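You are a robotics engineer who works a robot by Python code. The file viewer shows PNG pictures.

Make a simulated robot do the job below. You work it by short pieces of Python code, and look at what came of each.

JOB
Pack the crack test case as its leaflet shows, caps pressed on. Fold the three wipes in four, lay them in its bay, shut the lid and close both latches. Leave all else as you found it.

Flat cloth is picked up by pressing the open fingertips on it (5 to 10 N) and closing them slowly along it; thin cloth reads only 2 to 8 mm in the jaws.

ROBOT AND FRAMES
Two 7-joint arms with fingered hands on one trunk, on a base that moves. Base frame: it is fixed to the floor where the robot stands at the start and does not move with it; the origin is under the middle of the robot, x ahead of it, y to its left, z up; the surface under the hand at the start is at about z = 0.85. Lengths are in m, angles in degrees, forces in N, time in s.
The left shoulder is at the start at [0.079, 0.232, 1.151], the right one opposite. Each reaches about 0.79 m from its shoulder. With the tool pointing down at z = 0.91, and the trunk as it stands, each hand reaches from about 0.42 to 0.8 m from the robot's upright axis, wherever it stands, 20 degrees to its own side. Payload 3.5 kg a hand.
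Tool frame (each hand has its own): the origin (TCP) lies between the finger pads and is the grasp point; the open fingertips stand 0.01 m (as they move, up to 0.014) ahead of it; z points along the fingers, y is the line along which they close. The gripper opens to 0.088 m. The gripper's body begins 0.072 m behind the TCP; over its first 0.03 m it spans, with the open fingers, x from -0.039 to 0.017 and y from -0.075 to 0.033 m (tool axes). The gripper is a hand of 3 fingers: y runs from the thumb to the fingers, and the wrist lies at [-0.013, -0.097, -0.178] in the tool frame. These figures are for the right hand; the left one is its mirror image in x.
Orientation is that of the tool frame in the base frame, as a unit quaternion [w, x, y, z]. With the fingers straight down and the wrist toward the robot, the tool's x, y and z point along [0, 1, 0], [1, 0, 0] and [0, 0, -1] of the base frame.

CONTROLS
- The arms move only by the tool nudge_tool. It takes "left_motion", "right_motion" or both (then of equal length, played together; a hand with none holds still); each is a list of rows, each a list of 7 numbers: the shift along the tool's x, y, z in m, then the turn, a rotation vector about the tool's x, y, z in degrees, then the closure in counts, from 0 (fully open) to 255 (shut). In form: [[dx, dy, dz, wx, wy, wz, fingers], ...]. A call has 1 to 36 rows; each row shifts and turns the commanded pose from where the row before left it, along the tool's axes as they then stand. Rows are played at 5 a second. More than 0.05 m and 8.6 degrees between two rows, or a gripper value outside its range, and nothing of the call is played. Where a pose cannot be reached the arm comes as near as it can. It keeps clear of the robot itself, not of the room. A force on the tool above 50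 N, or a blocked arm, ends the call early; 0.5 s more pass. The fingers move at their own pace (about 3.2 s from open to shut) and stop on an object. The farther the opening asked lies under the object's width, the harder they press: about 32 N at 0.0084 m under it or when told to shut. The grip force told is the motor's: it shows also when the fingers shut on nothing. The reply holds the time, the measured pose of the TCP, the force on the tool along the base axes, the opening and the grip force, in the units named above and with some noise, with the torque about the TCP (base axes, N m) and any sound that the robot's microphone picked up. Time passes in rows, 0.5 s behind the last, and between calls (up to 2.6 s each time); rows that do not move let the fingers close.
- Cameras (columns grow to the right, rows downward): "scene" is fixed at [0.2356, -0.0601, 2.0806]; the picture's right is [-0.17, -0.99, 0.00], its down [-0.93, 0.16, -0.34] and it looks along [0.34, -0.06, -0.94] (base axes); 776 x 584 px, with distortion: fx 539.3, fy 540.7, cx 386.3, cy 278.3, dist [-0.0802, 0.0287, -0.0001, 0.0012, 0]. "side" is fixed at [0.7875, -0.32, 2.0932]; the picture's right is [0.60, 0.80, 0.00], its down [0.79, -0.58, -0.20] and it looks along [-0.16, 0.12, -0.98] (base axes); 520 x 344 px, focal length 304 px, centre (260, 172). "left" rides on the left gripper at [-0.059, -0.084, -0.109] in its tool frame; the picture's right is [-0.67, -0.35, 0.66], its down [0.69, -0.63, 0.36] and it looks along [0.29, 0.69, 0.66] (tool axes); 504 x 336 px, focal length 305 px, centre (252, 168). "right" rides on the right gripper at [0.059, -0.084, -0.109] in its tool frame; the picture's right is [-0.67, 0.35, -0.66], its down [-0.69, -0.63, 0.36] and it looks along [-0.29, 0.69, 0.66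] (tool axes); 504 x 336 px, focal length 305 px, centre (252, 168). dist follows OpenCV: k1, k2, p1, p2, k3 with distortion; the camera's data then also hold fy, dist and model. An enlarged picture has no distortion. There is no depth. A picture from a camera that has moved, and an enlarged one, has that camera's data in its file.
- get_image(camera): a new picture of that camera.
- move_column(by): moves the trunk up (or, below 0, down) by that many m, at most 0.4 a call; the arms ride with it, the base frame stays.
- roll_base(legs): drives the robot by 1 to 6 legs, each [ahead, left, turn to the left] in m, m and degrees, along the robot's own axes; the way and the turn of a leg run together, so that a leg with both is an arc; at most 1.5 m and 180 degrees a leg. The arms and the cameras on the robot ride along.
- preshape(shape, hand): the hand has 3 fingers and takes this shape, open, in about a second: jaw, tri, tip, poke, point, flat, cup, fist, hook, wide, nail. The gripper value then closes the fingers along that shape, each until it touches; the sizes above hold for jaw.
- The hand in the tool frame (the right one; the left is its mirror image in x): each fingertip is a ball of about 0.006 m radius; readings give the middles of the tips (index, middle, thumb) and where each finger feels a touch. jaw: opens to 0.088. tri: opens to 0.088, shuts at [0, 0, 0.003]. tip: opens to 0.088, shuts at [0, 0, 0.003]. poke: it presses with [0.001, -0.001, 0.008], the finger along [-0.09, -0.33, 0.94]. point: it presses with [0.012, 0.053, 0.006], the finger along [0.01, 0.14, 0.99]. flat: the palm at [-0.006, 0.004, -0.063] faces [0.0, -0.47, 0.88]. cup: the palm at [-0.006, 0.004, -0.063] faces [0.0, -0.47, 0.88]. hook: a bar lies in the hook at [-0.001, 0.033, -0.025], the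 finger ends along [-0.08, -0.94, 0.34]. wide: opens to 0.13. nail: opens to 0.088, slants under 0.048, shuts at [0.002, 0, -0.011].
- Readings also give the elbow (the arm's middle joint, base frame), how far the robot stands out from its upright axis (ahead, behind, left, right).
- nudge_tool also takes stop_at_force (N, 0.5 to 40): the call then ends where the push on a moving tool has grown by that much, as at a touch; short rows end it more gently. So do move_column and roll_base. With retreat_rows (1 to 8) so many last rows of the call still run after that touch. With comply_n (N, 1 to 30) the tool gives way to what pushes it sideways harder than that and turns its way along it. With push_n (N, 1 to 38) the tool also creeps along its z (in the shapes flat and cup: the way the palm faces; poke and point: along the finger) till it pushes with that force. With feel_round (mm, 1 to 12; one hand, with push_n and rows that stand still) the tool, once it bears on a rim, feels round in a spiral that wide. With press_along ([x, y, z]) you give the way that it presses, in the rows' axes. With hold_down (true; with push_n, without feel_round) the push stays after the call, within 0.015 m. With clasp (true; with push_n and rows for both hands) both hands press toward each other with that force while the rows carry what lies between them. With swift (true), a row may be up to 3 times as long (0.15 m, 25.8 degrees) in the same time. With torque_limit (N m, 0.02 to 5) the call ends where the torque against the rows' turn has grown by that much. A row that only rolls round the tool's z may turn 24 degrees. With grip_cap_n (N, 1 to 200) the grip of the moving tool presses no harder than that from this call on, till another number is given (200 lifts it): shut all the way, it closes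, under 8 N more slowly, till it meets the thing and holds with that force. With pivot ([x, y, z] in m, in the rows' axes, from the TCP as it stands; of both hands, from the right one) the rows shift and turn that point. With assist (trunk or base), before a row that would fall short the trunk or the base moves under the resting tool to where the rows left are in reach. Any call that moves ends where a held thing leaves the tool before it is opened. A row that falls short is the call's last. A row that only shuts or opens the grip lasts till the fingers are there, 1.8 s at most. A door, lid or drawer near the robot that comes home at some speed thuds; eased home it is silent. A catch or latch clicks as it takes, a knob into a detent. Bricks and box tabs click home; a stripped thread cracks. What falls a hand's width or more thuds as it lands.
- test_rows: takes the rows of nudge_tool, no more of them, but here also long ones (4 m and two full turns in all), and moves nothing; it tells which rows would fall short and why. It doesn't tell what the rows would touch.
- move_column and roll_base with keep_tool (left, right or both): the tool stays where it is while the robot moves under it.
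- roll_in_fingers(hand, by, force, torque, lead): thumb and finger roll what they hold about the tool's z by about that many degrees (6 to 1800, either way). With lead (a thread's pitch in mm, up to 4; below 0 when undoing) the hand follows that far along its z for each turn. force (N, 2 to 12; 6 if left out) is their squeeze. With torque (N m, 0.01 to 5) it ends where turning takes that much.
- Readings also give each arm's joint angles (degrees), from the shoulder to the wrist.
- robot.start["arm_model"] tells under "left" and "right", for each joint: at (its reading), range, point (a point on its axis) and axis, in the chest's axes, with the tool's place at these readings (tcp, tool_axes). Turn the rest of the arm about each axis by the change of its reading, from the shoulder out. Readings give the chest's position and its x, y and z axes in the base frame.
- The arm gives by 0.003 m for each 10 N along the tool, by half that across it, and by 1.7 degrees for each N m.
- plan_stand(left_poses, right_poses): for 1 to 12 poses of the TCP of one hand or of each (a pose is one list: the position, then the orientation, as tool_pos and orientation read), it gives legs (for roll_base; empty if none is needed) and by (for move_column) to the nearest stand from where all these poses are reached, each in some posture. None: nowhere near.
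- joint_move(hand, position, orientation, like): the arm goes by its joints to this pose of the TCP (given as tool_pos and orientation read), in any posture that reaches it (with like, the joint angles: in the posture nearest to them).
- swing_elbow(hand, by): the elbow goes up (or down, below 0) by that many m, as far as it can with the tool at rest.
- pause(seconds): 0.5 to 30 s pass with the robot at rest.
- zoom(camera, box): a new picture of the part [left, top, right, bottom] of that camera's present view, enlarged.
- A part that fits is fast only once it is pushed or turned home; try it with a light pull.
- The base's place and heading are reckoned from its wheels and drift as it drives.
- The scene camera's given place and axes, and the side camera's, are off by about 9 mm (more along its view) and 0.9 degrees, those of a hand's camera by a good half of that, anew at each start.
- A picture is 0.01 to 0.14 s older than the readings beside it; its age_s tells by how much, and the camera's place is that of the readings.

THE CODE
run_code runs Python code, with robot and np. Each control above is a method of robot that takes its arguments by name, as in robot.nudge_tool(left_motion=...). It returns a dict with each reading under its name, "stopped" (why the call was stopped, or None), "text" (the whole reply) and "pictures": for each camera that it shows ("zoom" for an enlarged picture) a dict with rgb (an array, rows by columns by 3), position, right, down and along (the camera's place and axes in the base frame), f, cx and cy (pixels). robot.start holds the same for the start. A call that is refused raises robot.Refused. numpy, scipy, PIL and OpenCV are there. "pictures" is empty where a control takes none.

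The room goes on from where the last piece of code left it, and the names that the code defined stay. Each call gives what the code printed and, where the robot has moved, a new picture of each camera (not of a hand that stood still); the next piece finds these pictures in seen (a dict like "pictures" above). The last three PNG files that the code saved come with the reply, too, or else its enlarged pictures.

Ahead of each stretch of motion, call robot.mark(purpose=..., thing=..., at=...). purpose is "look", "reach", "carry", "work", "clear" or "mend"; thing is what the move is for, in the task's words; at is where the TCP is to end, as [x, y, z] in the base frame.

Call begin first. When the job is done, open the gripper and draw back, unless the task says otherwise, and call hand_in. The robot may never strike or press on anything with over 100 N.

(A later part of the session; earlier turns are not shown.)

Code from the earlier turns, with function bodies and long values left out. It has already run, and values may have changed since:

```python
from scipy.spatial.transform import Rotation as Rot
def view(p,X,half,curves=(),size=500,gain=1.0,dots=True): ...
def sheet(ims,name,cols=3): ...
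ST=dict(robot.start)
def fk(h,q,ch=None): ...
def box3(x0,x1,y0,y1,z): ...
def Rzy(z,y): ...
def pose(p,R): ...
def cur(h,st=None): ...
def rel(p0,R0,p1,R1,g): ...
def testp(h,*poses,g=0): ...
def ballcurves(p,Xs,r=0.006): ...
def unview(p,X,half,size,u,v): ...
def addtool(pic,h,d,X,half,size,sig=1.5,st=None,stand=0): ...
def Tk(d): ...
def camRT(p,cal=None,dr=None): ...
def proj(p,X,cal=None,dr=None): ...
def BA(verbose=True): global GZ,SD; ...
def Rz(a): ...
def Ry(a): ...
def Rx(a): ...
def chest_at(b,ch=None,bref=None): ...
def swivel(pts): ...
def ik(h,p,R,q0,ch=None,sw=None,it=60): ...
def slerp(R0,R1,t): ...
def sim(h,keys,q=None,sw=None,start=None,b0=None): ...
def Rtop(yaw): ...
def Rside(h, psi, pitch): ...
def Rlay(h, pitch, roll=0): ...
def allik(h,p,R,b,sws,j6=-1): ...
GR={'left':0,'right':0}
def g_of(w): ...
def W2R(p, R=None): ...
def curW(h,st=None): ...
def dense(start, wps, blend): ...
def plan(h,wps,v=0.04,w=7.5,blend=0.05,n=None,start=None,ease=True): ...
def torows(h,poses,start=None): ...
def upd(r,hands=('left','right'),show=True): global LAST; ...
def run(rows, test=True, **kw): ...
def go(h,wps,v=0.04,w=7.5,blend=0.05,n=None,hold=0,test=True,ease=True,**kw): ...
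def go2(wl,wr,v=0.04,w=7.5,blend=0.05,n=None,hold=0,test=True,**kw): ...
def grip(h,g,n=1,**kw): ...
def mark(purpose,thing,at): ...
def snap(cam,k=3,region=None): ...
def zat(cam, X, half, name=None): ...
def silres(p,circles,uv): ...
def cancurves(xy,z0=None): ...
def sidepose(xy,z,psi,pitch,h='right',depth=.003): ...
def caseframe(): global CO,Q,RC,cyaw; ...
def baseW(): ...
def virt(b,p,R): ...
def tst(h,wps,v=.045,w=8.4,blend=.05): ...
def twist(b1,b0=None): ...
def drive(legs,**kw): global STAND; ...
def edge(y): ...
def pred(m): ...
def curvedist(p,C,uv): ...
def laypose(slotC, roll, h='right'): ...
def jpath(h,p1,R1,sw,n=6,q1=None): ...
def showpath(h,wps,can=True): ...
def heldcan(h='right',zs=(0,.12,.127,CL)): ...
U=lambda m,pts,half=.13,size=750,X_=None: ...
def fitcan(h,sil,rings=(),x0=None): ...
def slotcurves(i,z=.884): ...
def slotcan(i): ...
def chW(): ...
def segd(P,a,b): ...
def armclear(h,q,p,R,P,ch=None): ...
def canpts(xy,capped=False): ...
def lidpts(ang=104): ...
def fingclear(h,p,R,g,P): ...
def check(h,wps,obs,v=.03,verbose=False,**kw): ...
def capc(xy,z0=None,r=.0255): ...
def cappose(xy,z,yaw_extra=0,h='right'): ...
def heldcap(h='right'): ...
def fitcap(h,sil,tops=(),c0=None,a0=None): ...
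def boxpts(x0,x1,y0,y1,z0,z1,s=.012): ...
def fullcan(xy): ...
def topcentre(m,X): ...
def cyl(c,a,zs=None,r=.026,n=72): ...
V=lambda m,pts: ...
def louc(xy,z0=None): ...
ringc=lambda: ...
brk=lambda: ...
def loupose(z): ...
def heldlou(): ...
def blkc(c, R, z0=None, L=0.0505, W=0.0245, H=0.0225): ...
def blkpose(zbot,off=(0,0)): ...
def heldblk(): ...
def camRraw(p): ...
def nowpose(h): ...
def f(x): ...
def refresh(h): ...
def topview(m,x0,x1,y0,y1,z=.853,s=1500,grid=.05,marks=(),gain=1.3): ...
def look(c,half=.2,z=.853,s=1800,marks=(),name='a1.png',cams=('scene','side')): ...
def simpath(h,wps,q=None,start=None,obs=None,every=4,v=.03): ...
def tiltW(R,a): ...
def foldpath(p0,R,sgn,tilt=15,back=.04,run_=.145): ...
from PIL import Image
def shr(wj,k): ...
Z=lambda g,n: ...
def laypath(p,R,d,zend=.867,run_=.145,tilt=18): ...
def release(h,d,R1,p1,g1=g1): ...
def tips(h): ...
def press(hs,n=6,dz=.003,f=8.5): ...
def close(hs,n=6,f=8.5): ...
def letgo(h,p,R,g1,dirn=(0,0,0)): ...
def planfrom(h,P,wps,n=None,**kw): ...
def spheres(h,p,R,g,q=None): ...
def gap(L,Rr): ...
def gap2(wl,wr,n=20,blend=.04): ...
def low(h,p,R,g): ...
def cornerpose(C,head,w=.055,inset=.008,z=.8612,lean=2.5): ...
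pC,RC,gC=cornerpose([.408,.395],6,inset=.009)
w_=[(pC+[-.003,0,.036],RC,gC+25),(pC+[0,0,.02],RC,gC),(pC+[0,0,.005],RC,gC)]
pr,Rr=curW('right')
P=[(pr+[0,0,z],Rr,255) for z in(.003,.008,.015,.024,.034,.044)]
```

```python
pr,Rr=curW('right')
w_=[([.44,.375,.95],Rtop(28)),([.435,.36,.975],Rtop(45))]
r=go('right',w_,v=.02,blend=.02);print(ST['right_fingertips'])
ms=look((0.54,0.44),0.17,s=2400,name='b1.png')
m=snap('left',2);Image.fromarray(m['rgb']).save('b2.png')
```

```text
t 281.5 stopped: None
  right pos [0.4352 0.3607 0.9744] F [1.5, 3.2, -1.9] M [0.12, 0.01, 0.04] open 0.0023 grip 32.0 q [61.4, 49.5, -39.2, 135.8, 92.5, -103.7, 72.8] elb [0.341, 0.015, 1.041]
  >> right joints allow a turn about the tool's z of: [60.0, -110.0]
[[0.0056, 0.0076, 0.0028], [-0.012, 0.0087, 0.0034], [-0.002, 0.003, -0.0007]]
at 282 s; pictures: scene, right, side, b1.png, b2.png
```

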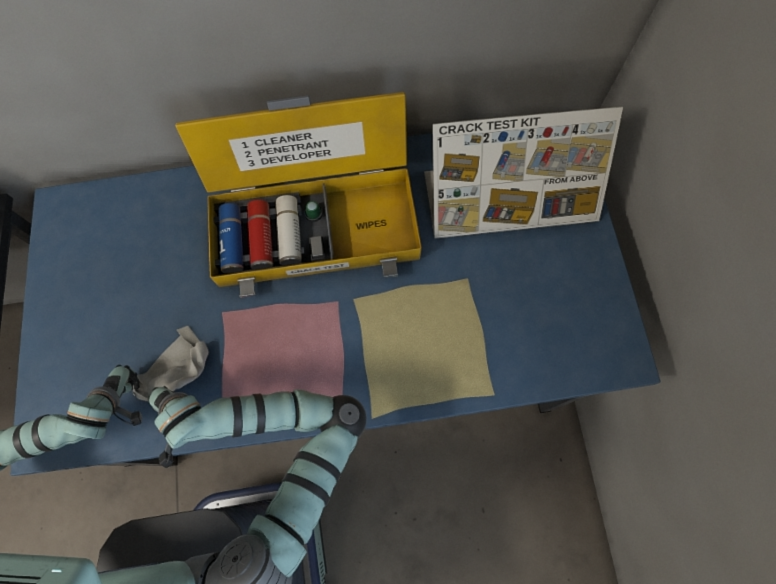

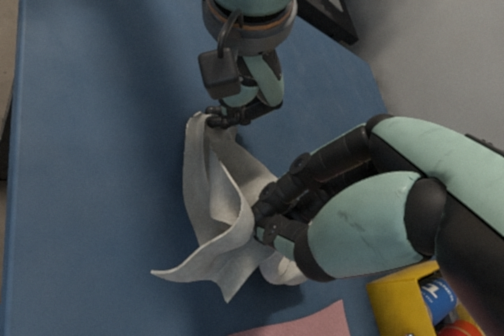

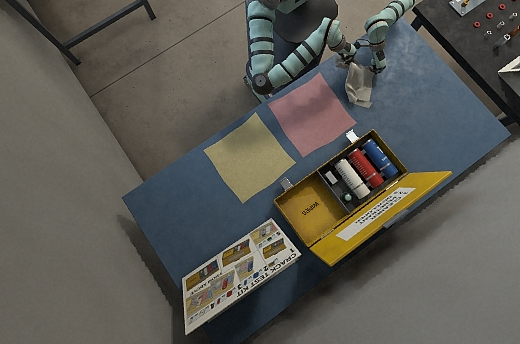

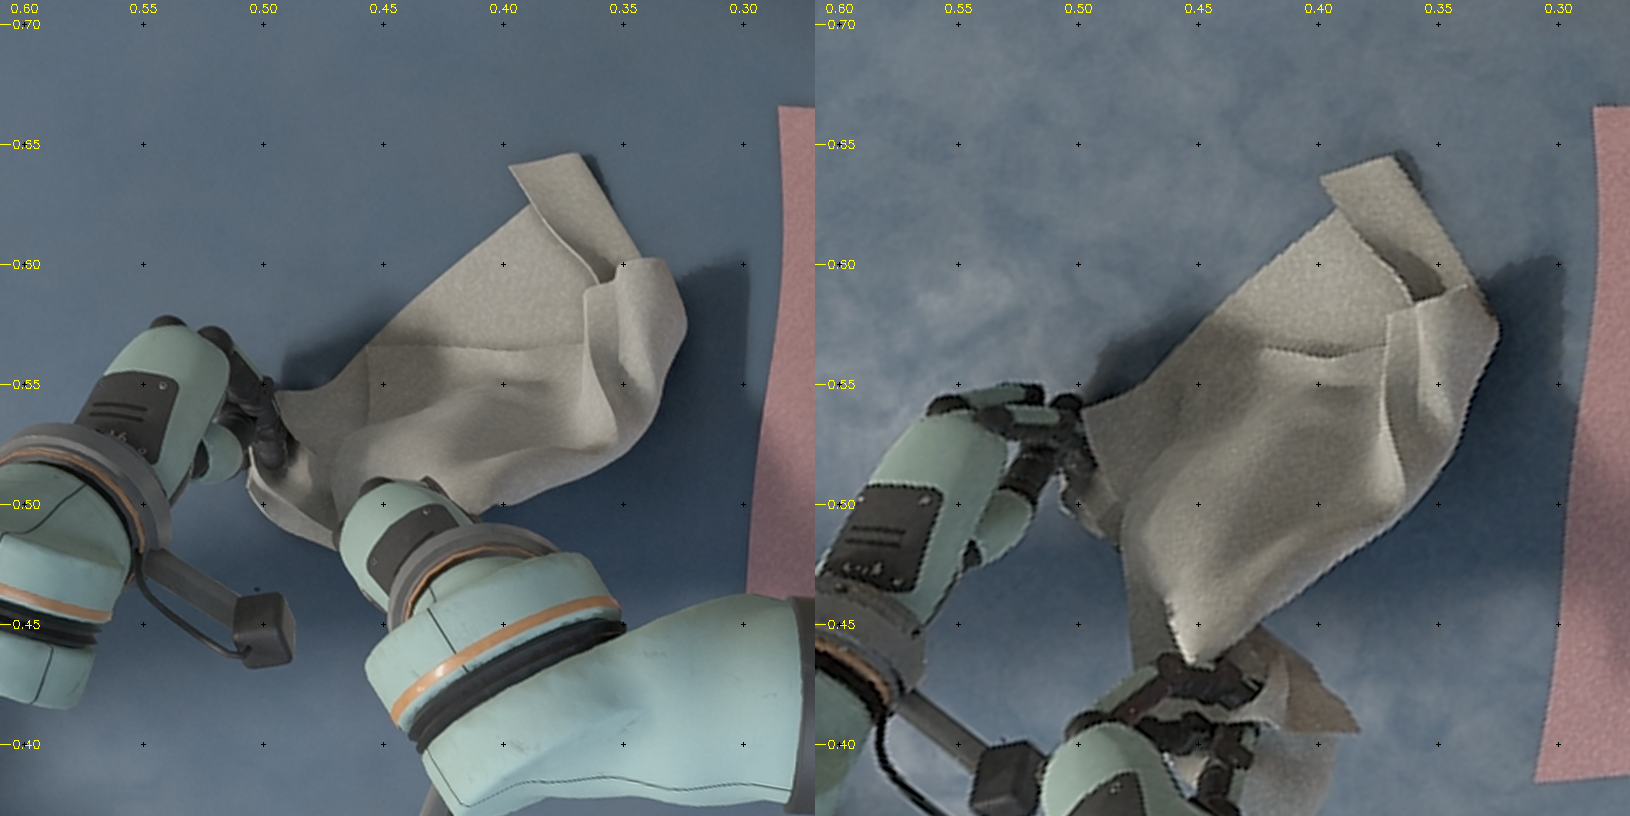

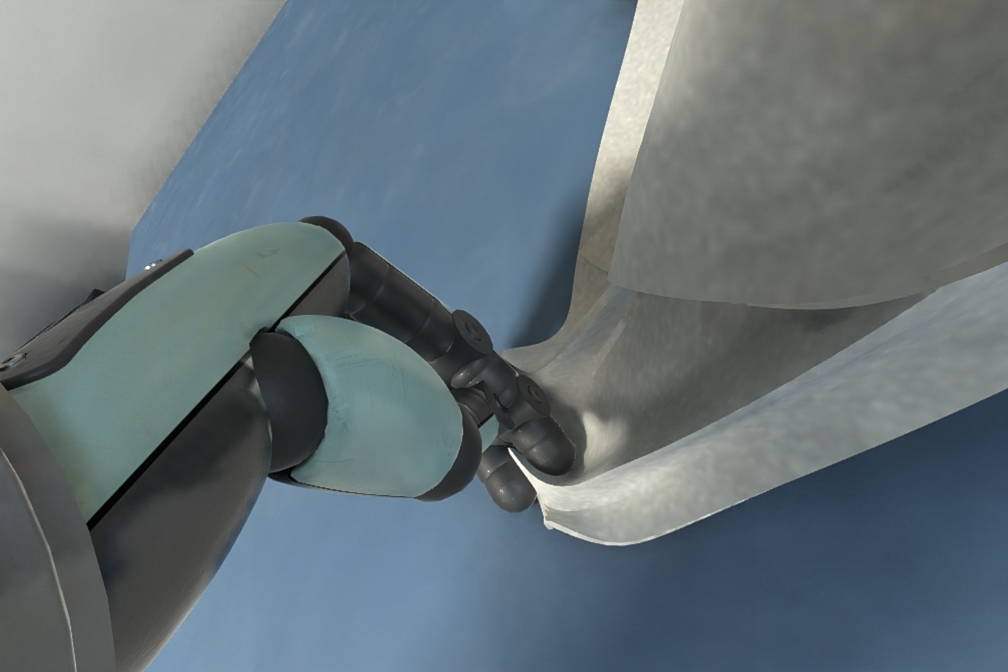

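```python
pl,Rl=curW('left');pr,Rr=curW('right')
wl=[(pl+[-.006,-.012,.02],Rl),([.545,.47,.98],Rtop(-25)),([.60,.43,1.10],Rtop(-55)),([.615,.41,1.165],Rtop(-65))]
wr=[(pr+[.002,.004,.004],Rr),([.432,.37,1.04],Rtop(45)),([.432,.395,1.12],Rtop(45)),([.435,.41,1.165],Rtop(45))]
n=16;PL=plan('left',wl,n=n);PR=plan('right',wr,n=n)
print([round(float(np.linalg.norm(a[0]-b[0])),3) for a,b in zip(PL,PR)],gap2(wl,wr))
simpath('left',wl);simpath('right',wr)
```

```text
[0.191, 0.181, 0.175, 0.171, 0.168, 0.165, 0.163, 0.161, 0.162, 0.163, 0.166, 0.17, 0.173, 0.176, 0.178, 0.18] ((0.02, 'cam', 'f'), 4)
l [0.541 0.472 0.964] [  74.   43.  -53.  114.   82. -102.   88.] e0.000 elb [0.38 0.79 1.07] sw 73
l [0.582 0.443 1.06 ] [ 85.  39. -44.  95. 100. -97.  52.] e0.000 elb [0.4  0.75 1.12] sw 68
l [0.615 0.41  1.165] [ 101.   29.  -38.   63.  118. -105.   23.] e0.000 elb [0.42 0.68 1.19] sw 61
r [0.432 0.384 1.084] [  83.   51.  -38.  130.  112. -109.   82.] e0.000 elb [0.38 0.05 1.14] sw -73
r [0.435 0.41  1.165] [  98.   48.  -39.  118.  123. -113.   84.] e0.000 elb [0.39 0.08 1.21] sw -76
at 282 s; pictures: none, as the robot has not moved
```

```python
wl=[(pl+[-.003,-.008,.02],Rl),([.56,.475,.98],Rtop(-30)),([.61,.435,1.10],Rtop(-58)),([.618,.41,1.165],Rtop(-65))]
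print(gap2(wl,wr))
r=go2(wl,wr,n=16)
X=np.array([.53,.41,1.02]);c=zat('side',X,.2);d=zat('scene',X,.2)
sheet([view(c,X,.2,size=800,gain=1.4),view(d,X,.2,size=800,gain=1.4)],'b1.png',2)
```

```text
((0.023, 'cam', 'f'), 2)
t 285.4 stopped: None
  left pos [0.6186 0.4099 1.1633] F [0.1, -0.3, -1.5] M [-0.11, 0.0, -0.15] open 0.0 grip 32.6 q [101.9, 29.5, -40.1, 63.2, 118.9, -104.5, 23.0] elb [0.42, 0.676, 1.195]
  right pos [0.4355 0.4089 1.1649] F [-1.4, 0.5, 1.9] M [-0.04, -0.12, -0.13] open 0.0005 grip 31.8 q [100.1, 49.1, -40.6, 118.9, 123.8, -111.6, 85.0] elb [0.387, 0.073, 1.213]
  >> left joints allow a turn about the tool's z of: [30.0, -120.0] | right joints allow a turn about the tool's z of: [100.0, -80.0]
at 286 s; pictures: scene, right, left, side, b1.png
```

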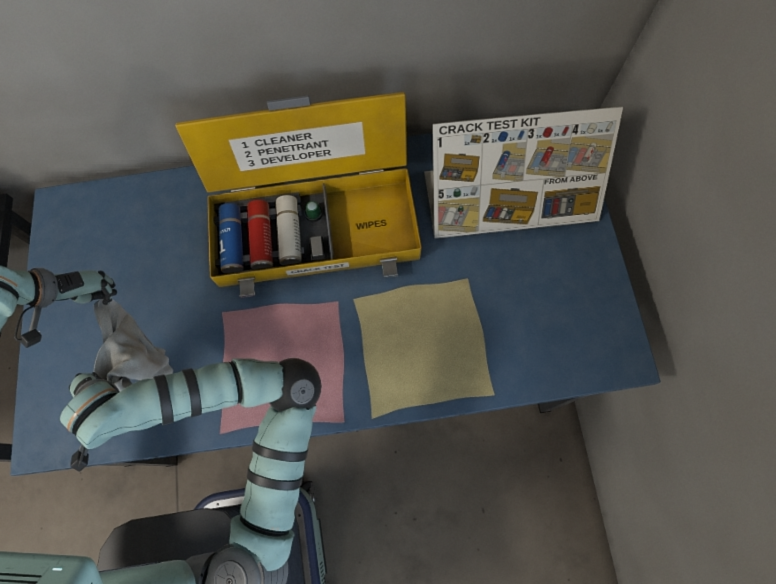

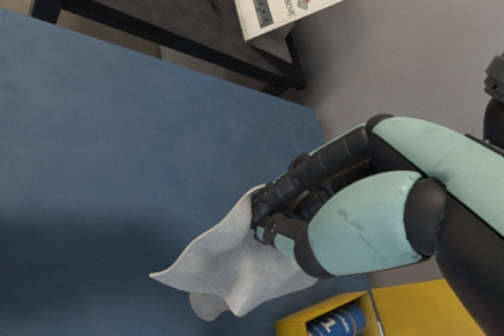

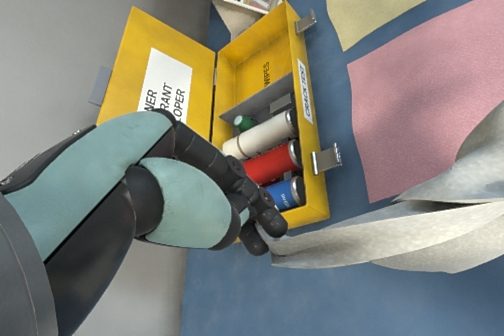

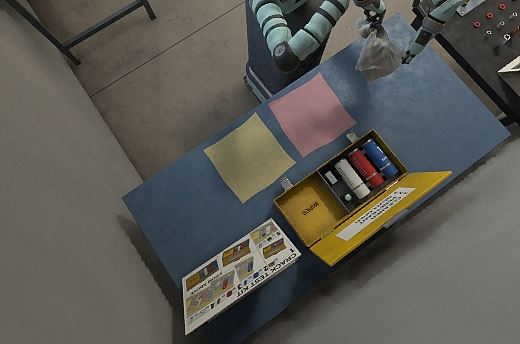

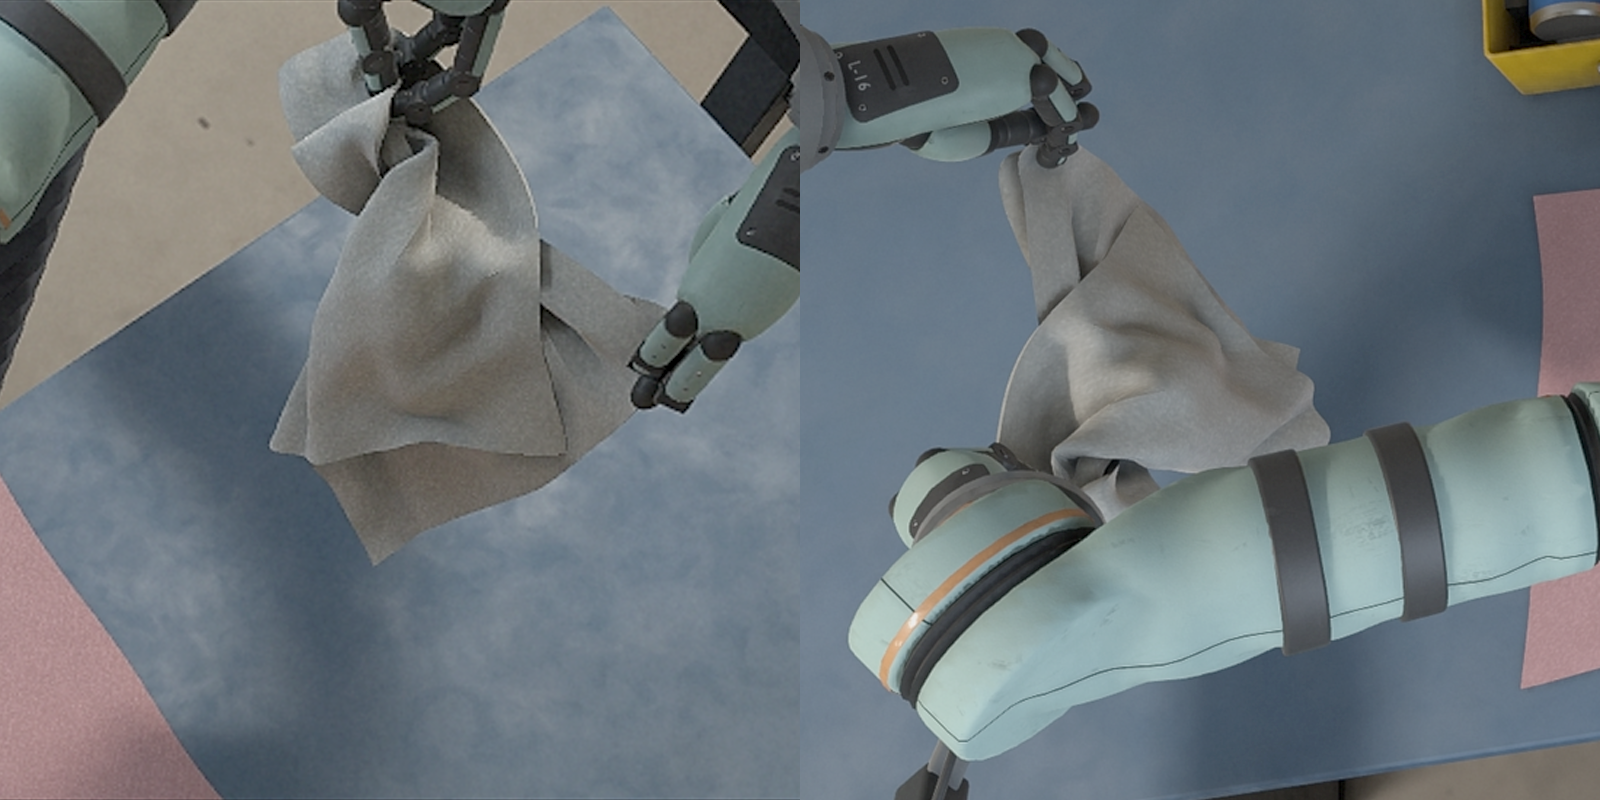

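```python
wl=[([.655,.49,1.168],Rtop(-25)),([.665,.53,1.165],Rtop(-8)),([.635,.53,1.14],Rtop(-5)),([.45,.53,.915],Rtop(-3)),([.42,.53,.885],Rtop(-3))]
wr=[([.56,.345,1.168],Rtop(55)),([.665,.355,1.165],Ry(-8)@Rtop(60)),([.635,.355,1.14],Ry(-6)@Rtop(60)),([.45,.355,.91],Rtop(60)),([.42,.355,.878],Rtop(60))]
def sync(wl,wr,v=.025,w=6,k=8):
    # both hands reach their way points together
    L=[(*curW('left'),GR['left'])];Rr_=[(*curW('right'),GR['right'])]
    for W,O in((wl,L),(wr,Rr_)):
        for x in W: O.append((np.array(x[0],float),x[1] if len(x)>1 and x[1] is not None else O[-1][1],x[2] if len(x)>2 else O[-1][2]))
    ang=lambda a,b:np.degrees(np.linalg.norm(Rot.from_matrix(a.T@b).as_rotvec()))
    T=np.concatenate([[0],np.cumsum([max(max(np.linalg.norm(O[i+1][0]-O[i][0])/v,ang(O[i][1],O[i+1][1])/w,abs(O[i+1][2]-O[i][2])/16) for O in(L,Rr_)) for i in range(len(wl))])])
    def at(O,t):
        t=np.clip(t,0,T[-1]);i=min(np.searchsorted(T,t,side='right')-1,len(O)-2);s=(t-T[i])/max(T[i+1]-T[i],1e-9)
        return O[i][0]*(1-s)+O[i+1][0]*s,slerp(O[i][1],O[i+1][1],s),O[i][2]*(1-s)+O[i+1][2]*s
    n=int(np.ceil(T[-1]))+2;h=T[-1]/(n-2);out=[]
    for O in(L,Rr_):
        P=[]
        for j in range(1,n+1):
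            S=[at(O,(j-1+d)*h) for d in np.linspace(-1,1,7)]
            P.append((np.mean([s[0] for s in S],0),Rot.from_matrix([s[1] for s in S]).mean().as_matrix(),np.mean([s[2] for s in S])))
        out.append(P)
    return out
def both(PL,PR,test=True,**kw): return run({'left':torows('left',PL),'right':torows('right',PR)},test,**kw)
def simP(h,P,every=5,q=None):
    q=np.array(ST[h+'_joint angles'] if q is None else q,float);ch=chW()
    for i,(pp,RR,g) in enumerate(P):
        q,ep,er,pts=ik(h,pp,RR,q,ch)
        if i%every==every-1 or i==len(P)-1: print(h[0],i,np.round(pp,3),np.round(q),'e%.3f'%ep,'elb',np.round(pts[3],2))
    return q
PL,PR=sync(wl,wr,v=.03);print(len(PL),min(gap(a,b) for a,b in zip(PL,PR)),[round(float(np.linalg.norm(a[0]-b[0])),3) for a,b in zip(PL,PR)])
simP('left',PL);simP('right',PR)
print(robot.test_rows(left_motion=torows('left',PL),right_motion=torows('right',PR))['text'])
```

```text
25 (0.053, 'cam', 'f') [0.18, 0.171, 0.163, 0.158, 0.157, 0.16, 0.166, 0.168, 0.167, 0.168, 0.172, 0.175, 0.175, 0.175, 0.175, 0.175, 0.175, 0.175, 0.175, 0.175, 0.175, 0.175, 0.175, 0.175, 0.175]
l 4 [0.64  0.458 1.166] [ 102.   37.  -45.   70.  110. -102.   44.] e0.000 elb [0.41 0.72 1.2 ]
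l 9 [0.661 0.516 1.166] [ 104.   43.  -52.   74.  104. -105.   69.] e0.000 elb [0.4  0.75 1.22]
l 14 [0.59  0.53  1.085] [  96.   54.  -59.  103.  101. -106.   98.] e0.000 elb [0.38 0.8  1.19]
l 19 [0.497 0.53  0.972] [  85.   58.  -67.  129.   88. -107.  120.] e0.000 elb [0.37 0.83 1.15]
l 24 [0.42  0.53  0.885] [  75.   54.  -78.  141.   74. -115.  138.] e0.000 elb [0.36 0.83 1.09]
r 4 [0.51  0.371 1.167] [  91.   48.  -33.  105.  123. -113.   61.] e0.000 elb [0.39 0.07 1.17]
r 9 [0.628 0.351 1.166] [  90.   38.  -26.   77.  113. -113.   28.] e0.000 elb [0.41 0.11 1.15]
r 14 [0.59  0.355 1.084] [  76.   39.  -26.   94.  108. -108.   31.] e0.000 elb [0.4  0.08 1.09]
r 19 [0.497 0.355 0.968] [  56.   41.  -29.  119.   98. -103.   39.] e0.000 elb [0.34 0.04 1.  ]
r 24 [0.42  0.355 0.878] [ 37.  40. -33. 132.  82. -99.  40.] e0.000 elb [0.27 0.03 0.93]
every row is in reach
left fingertips at the last pose, as now bent (base frame): [[0.418, 0.521, 0.886], [0.417, 0.534, 0.888], [0.44, 0.525, 0.893]]
right fingertips at the last pose, as now bent (base frame): [[0.418, 0.358, 0.875], [0.435, 0.351, 0.875], [0.424, 0.351, 0.879]]
at 286 s; pictures: scene, side
```

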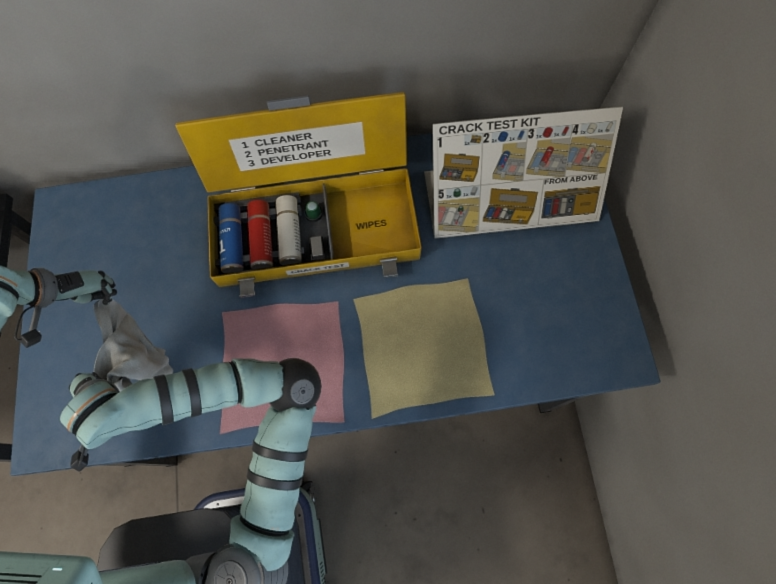

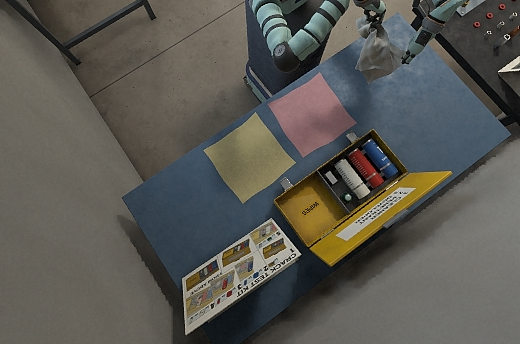

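```python
sh=lambda W:[(np.array(p)+[0,.025,0],R) for p,R in W]
PL,PR=sync(sh(wl),sh(wr),v=.03)
r=both(PL,PR)
ms=look((0.55,0.46),0.2,s=2200,name='b1.png')
```

```text
t 291.0 stopped: None
  left pos [0.421  0.5553 0.8844] F [0.8, -0.1, 1.0] M [0.01, -0.04, 0.01] open 0.0 grip 32.1 q [68.9, 59.1, -73.1, 143.8, 70.5, -112.1, 132.0] elb [0.343, 0.856, 1.082]
  right pos [0.4199 0.38   0.8789] F [-1.6, 1.6, 0.2] M [0.14, -0.18, -0.06] open 0.0005 grip 31.8 q [41.2, 36.6, -37.5, 130.6, 79.7, -100.4, 44.0] elb [0.285, 0.045, 0.933]
  >> left joints allow a turn about the tool's z of: [330.0, -20.0] | right joints allow a turn about the tool's z of: [50.0, -280.0]
at 291 s; pictures: scene, right, left, side, b1.png
```

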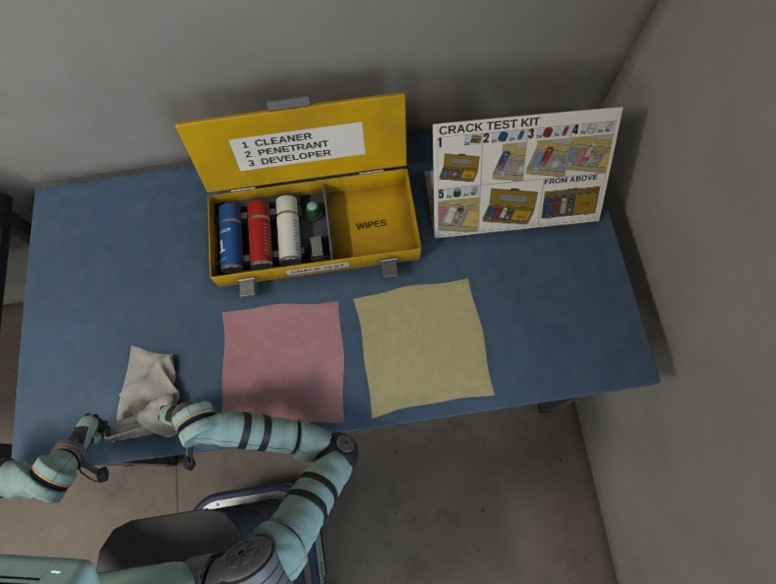

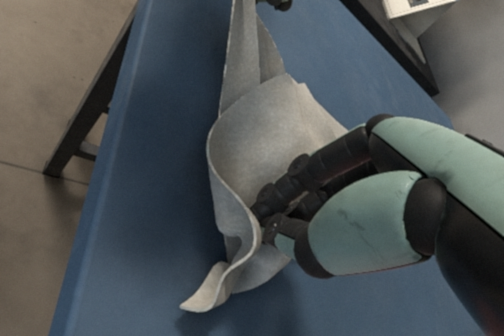

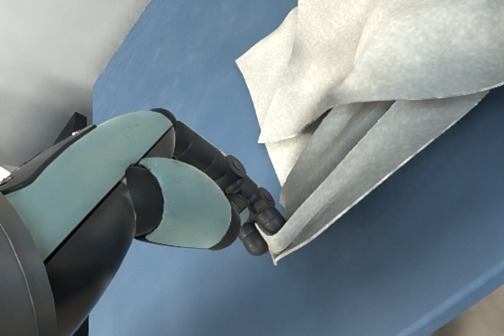

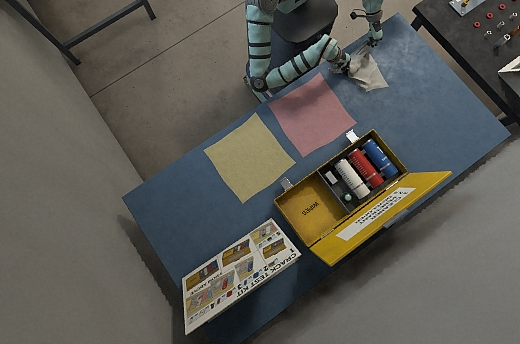

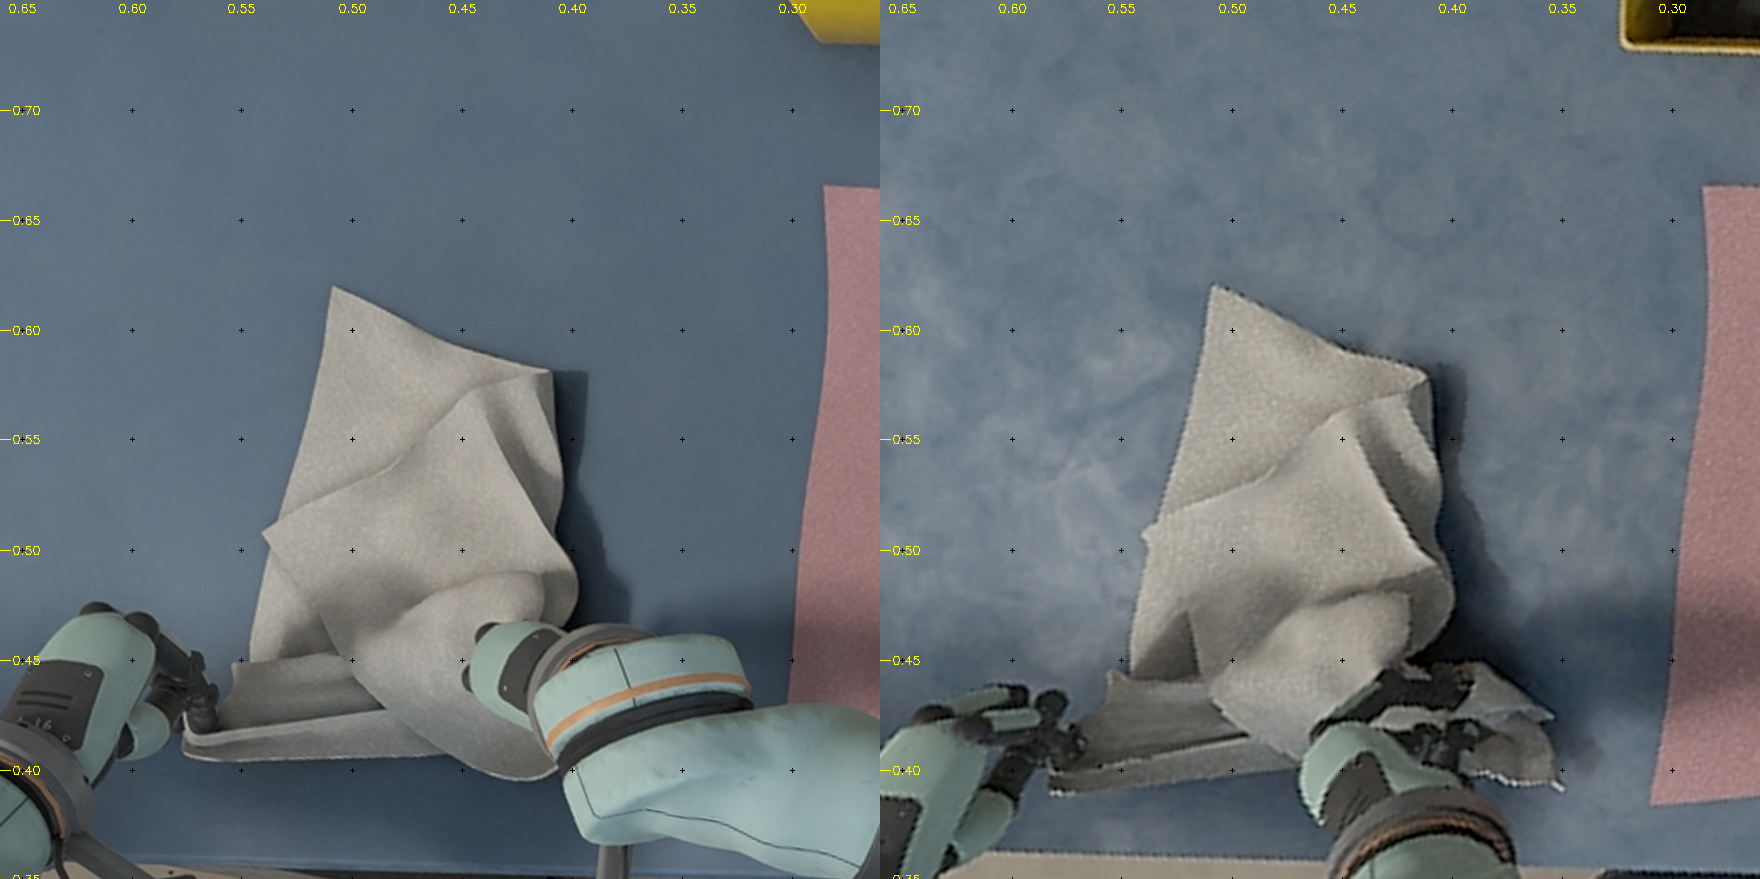

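```python
pr,Rr=curW('right')
wN=.050;gN=g_of(wN)
e1=Rz(-110)@[1,0,0];e2=Rz(165)@[1,0,0];NL=np.array([.620,.509,.8612])
pC=NL+e1*(.010+(wN+.012)/2)+e2*.021;RC=Rz(72)@Ry(-1.5)@Rtop(0);print(pC)
P=[(pr,Rr,235),(pr,Rr,215),(pr+[0,0,.002],Rr,195),(pr+[0,0,.004],Rr,175),(pr+[0,0,.012],Rr,160),(pr+[0,0,.03],Rr,150)]
P=planfrom('right',P,[(pr+[.01,0,.075],Rr,140),(pC+[-.02,-.01,.075],RC,gN),(pC+[0,0,.03],RC,gN),(pC+[0,0,.008],RC,gN)],blend=.03)
simP('right',P,3);print(min(gap((*curW('left'),255),x) for x in P))
mark('mend','white wipe',pC)
r=run({'right':torows('right',P)});print(tips('right'))
Xn=np.array([.58,.48,.853]);ms=[zat(k,Xn,.08) for k in('side','right')]
sheet([topview(m,.50,.66,.40,.56,.853,4000,marks=tips('right')) for m in ms],'b1.png',2)
```

```text
[0.5857 0.4759 0.8612]
r 2 [0.42  0.38  0.881] [  41.   37.  -37.  130.   80. -100.   43.] e0.000 elb [0.29 0.05 0.93]
r 5 [0.42  0.38  0.909] [  46.   38.  -36.  132.   85. -103.   48.] e0.000 elb [0.31 0.05 0.95]
r 8 [0.464 0.402 0.949] [  56.   35.  -34.  121.   93. -104.   44.] e0.000 elb [0.35 0.07 0.98]
r 11 [0.556 0.46  0.936] [ 64.  21. -33.  91.  91. -97.  17.] e0.000 elb [0.38 0.15 0.99]
r 14 [0.586 0.476 0.869] [ 61.  15. -33.  76.  83. -88.   2.] e0.000 elb [0.37 0.18 0.97]
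(0.085, 'f', 'f')
t 295.1 stopped: None
  right pos [0.5859 0.4765 0.8685] F [-0.8, 0.4, 0.8] M [0.03, -0.23, 0.06] open 0.0489 grip 0.0 q [61.7, 15.5, -34.4, 77.5, 83.8, -87.4, 3.4] elb [0.366, 0.174, 0.972]
  >> right joints allow a turn about the tool's z of: [110.0, -60.0]
[[0.5908 0.508  0.8667]
 [0.6045 0.503  0.8662]
 [0.5766 0.4471 0.8653]]
at 295 s; pictures: scene, right, side, b1.png
```

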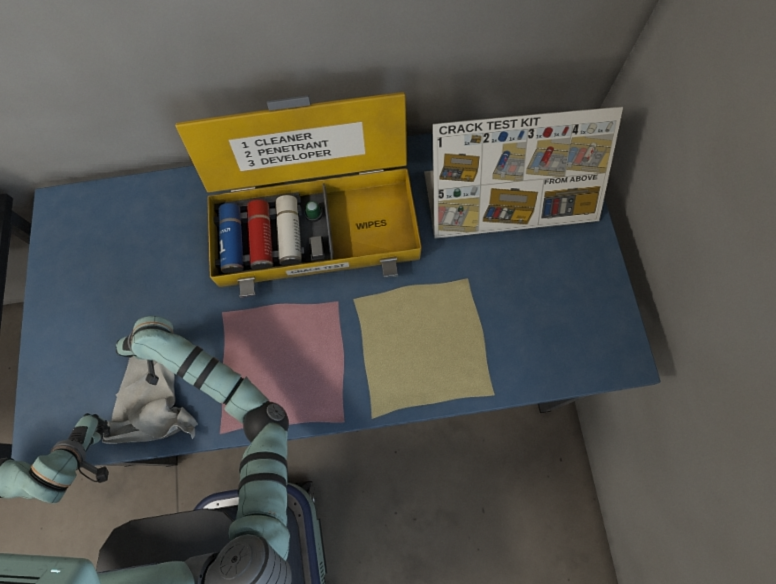

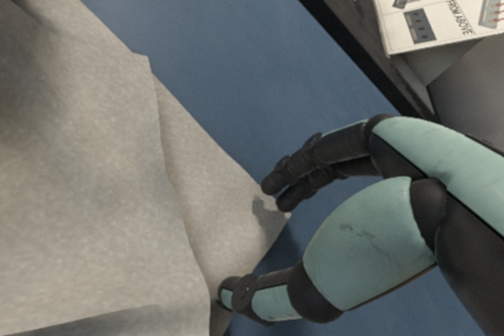

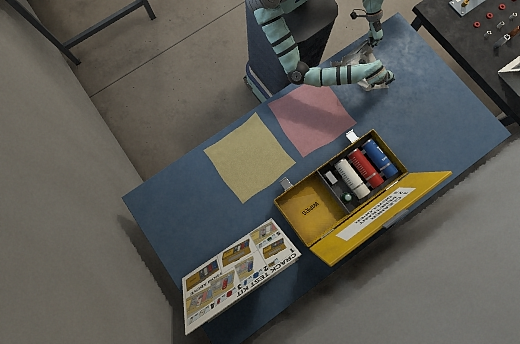

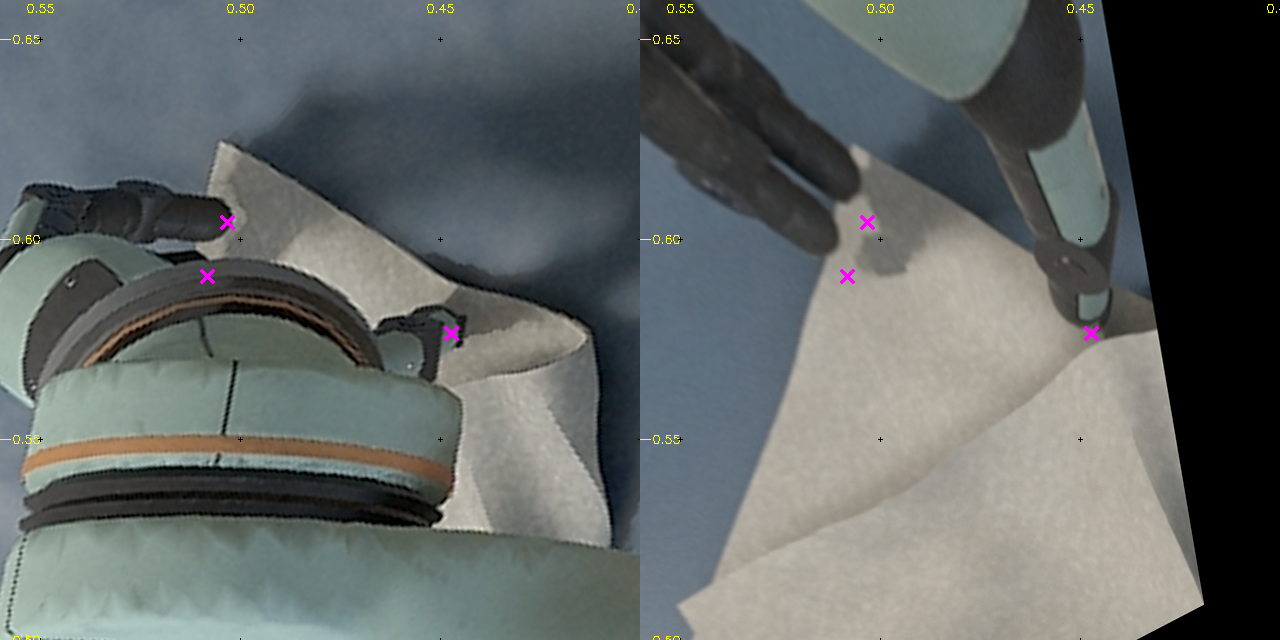

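```python
pr,Rr=curW('right');a=pr+[-.003,-.003,-.0065]
P=[(pr+[-.003,-.003,-.003],Rr,gN)]+[(a,Rr,gN)]*5
r=run({'right':torows('right',P)},False,push_n=8.5);print(tips('right'))
r=close(['right'],n=10,f=8.5)
a=zat('right',pC,.05,'b1.png')
pr,Rr=curW('right')
P=[(pr+[0,0,z],Rr,255) for z in(.003,.008,.015,.025,.037)]
r=run({'right':torows('right',P)});print(ST['right_fingertips'])
```

```text
t 296.8 stopped: None
  right pos [0.583  0.4733 0.8622] F [0.2, 0.8, 9.4] M [-0.25, -0.05, -0.07] open 0.0499 grip 0.0 q [60.8, 15.8, -34.7, 78.0, 83.3, -87.0, 3.1] elb [0.363, 0.171, 0.968]
  >> right joints allow a turn about the tool's z of: [110.0, -60.0]
[[0.5878 0.5048 0.8602]
 [0.6015 0.4998 0.8598]
 [0.5742 0.4432 0.8594]]
t 302.1 stopped: None
  right pos [0.5827 0.4741 0.8606] F [-2.6, 0.7, 9.5] M [0.02, -0.28, -0.13] open 0.0057 grip 31.8 q [60.4, 15.7, -34.6, 78.0, 83.0, -86.3, 2.6] elb [0.362, 0.171, 0.967]
  >> right joints allow a turn about the tool's z of: [110.0, -60.0]
['left_mean force: [1.09, 0.84, 0.57]', 'left_fingertips: [[-0.0039, -0.005, -0.0012], [0.0081, -0.0069, -0.0034], [0.0018, 0.0171, -0.0077]]', 'right_mean force: [-1.94, 0.68, 8.12]', 'right_fingertips: [[0.0041, 0.0084, 0.0018], [-0.0108, 0.0071, 0.0018], [-0.0005, -0.0017, 0.0002]]']
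t 303.8 stopped: None
  right pos [0.5834 0.473  0.8943] F [-1.1, 0.0, 2.0] M [-0.06, -0.17, -0.24] open 0.0044 grip 32.0 q [63.4, 17.3, -34.2, 80.5, 86.6, -90.2, 7.2] elb [0.372, 0.167, 0.983]
  >> right joints allow a turn about the tool's z of: [110.0, -60.0]
[[0.0063, 0.0085, 0.0026], [-0.0076, 0.0063, 0.0019], [0.0006, -0.0009, -0.0004]]
at 304 s; pictures: scene, right, side, b1.png
```

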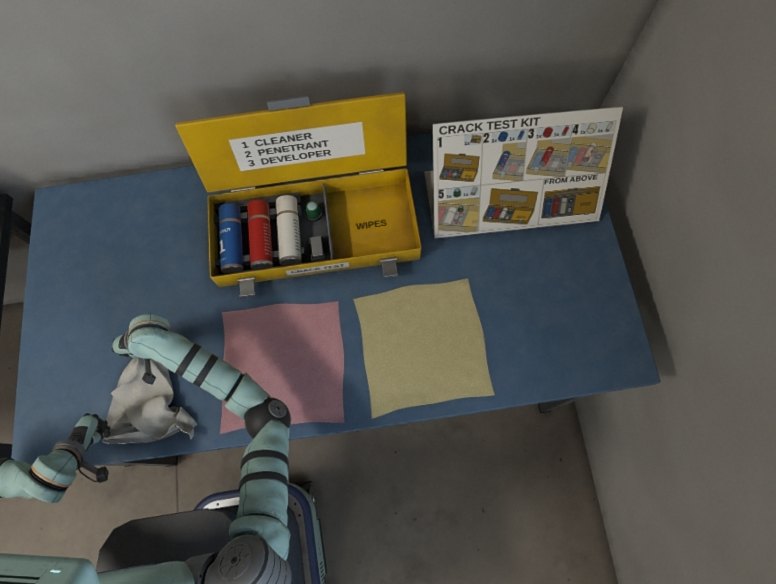

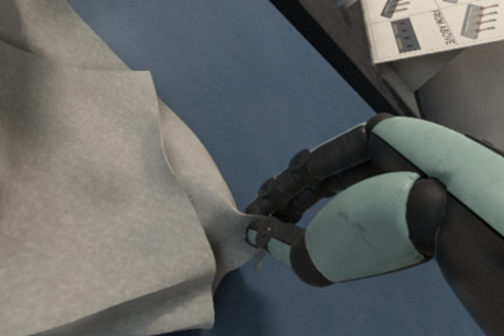

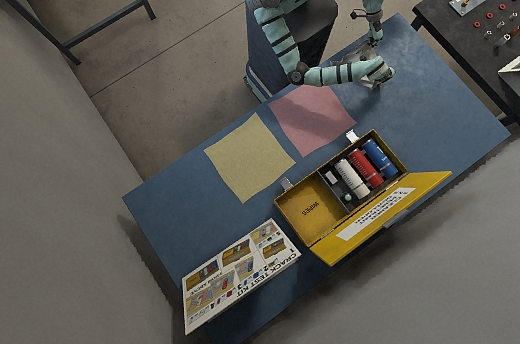

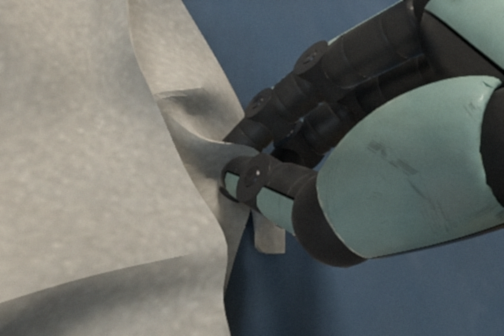

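```python
pl,Rl=curW('left');pr,Rr=curW('right')
RR_=Ry(-10)@Rtop(80)
wl=[([.412,.56,.96],Rtop(-10)),([.405,.555,1.165],Rtop(-25))]
wr=[([.60,.515,.965],Ry(-6)@Rtop(78)),([.61,.55,1.165],RR_)]
PL,PR=sync(wl,wr,v=.028);print(len(PL),min(gap(a,b) for a,b in zip(PL,PR)),[round(float(np.linalg.norm(a[0]-b[0])),3) for a,b in zip(PL,PR)])
simP('left',PL);simP('right',PR)
r=both(PL,PR)
X=np.array([.51,.55,1.02]);c=zat('side',X,.2);d=zat('scene',X,.2)
sheet([view(c,X,.2,size=800,gain=1.4),view(d,X,.2,size=800,gain=1.4)],'b1.png',2)
```

```text
13 (0.086, 'f', 'cam') [0.183, 0.185, 0.188, 0.192, 0.194, 0.195, 0.197, 0.198, 0.2, 0.201, 0.203, 0.204, 0.205]
l 4 [0.411 0.559 0.981] [  74.   65.  -54.  144.   94. -114.  121.] e0.023 elb [0.33 0.88 1.13]
l 9 [0.407 0.556 1.112] [  88.   69.  -36.  140.  125. -116.  108.] e0.000 elb [0.33 0.87 1.2 ]
l 12 [0.405 0.555 1.165] [  95.   69.  -34.  133.  134. -118.  102.] e0.000 elb [0.33 0.87 1.22]
r 4 [0.601 0.518 0.986] [ 78.  13. -33.  72.  91. -95.   5.] e0.000 elb [0.4  0.22 1.05]
r 9 [0.607 0.541 1.114] [  96.   12.  -30.   60.  100. -102.    7.] e0.000 elb [0.42 0.25 1.14]
r 12 [0.61  0.55  1.165] [ 105.   10.  -28.   50.  102. -104.    5.] e0.000 elb [0.41 0.27 1.19]
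Traceback (most recent call last):
  File "code143", line 8, in <module>
    r=both(PL,PR)
  File "code139", line 22, in both
    def both(PL,PR,test=True,**kw): return run({'left':torows('left',PL),'right':torows('right',PR)},test,**kw)
                                           ~~~^^^^^^^^^^^^^^^^^^^^^^^^^^^^^^^^^^^^^^^^^^^^^^^^^^^^^^^^^^^^^^^^^
  File "code19", line 67, in run
    if 'every row is in reach' not in t: raise RuntimeError(t)
                                         ^^^^^^^^^^^^^^^^^^^^^
RuntimeError: left hand would fall short: row 3, 4, 5, 6, 7 (row 3: joint 4, 6 at its end (1 is at the shoulder); short by 0.02 m and 2.0 degrees; another posture of the arm reaches the last pose; with assist the robot looks for a place from which the rows are in reach)
left fingertips at the last pose, as now bent (base frame): [[0.401, 0.548, 1.167], [0.405, 0.56, 1.169], [0.423, 0.543, 1.174]]
right fingertips at the last pose, as now bent (base frame): [[0.608, 0.551, 1.161], [0.62, 0.547, 1.164], [0.611, 0.542, 1.165]]
at 304 s; pictures: scene, side
```

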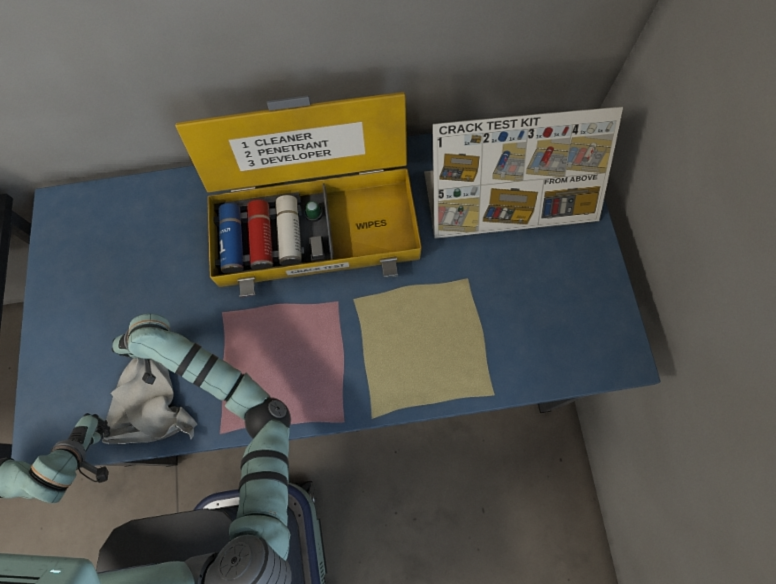

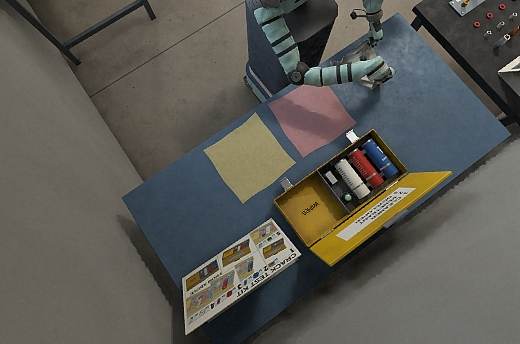

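```python
RL_=Ry(6)@Rtop(-30);RR_=Ry(-16)@Rtop(78)
wl=[([.435,.545,.96],Ry(6)@Rtop(-15)),([.432,.53,1.165],RL_)]
wr=[([.622,.50,.965],Ry(-10)@Rtop(76)),([.637,.53,1.165],RR_)]
PL,PR=sync(wl,wr,v=.028);print(len(PL),min(gap(a,b) for a,b in zip(PL,PR)),[round(float(np.linalg.norm(a[0]-b[0])),3) for a,b in zip(PL,PR)])
r=both(PL,PR)
X=np.array([.53,.53,1.02]);c=zat('side',X,.2);d=zat('scene',X,.2)
sheet([view(c,X,.2,size=800,gain=1.4),view(d,X,.2,size=800,gain=1.4)],'b1.png',2)
```

```text
13 (0.064, 'f', 'cam') [0.183, 0.184, 0.187, 0.191, 0.193, 0.194, 0.196, 0.197, 0.199, 0.201, 0.203, 0.204, 0.205]
t 306.9 stopped: None
  left pos [0.432  0.5309 1.1653] F [-0.8, 0.1, -1.9] M [0.03, -0.36, -0.13] open 0.0 grip 31.7 q [103.9, 69.2, -48.6, 123.4, 131.9, -104.5, 86.6] elb [0.332, 0.851, 1.252]
  right pos [0.6365 0.5313 1.1645] F [-1.8, -0.3, 0.7] M [0.06, -0.24, -0.03] open 0.0044 grip 31.9 q [102.2, 13.0, -28.5, 54.5, 96.7, -100.1, 2.2] elb [0.411, 0.25, 1.18]
  >> left joints allow a turn about the tool's z of: [70.0, -90.0] | right joints allow a turn about the tool's z of: [100.0, -20.0]
at 307 s; pictures: scene, right, left, side, b1.png
```

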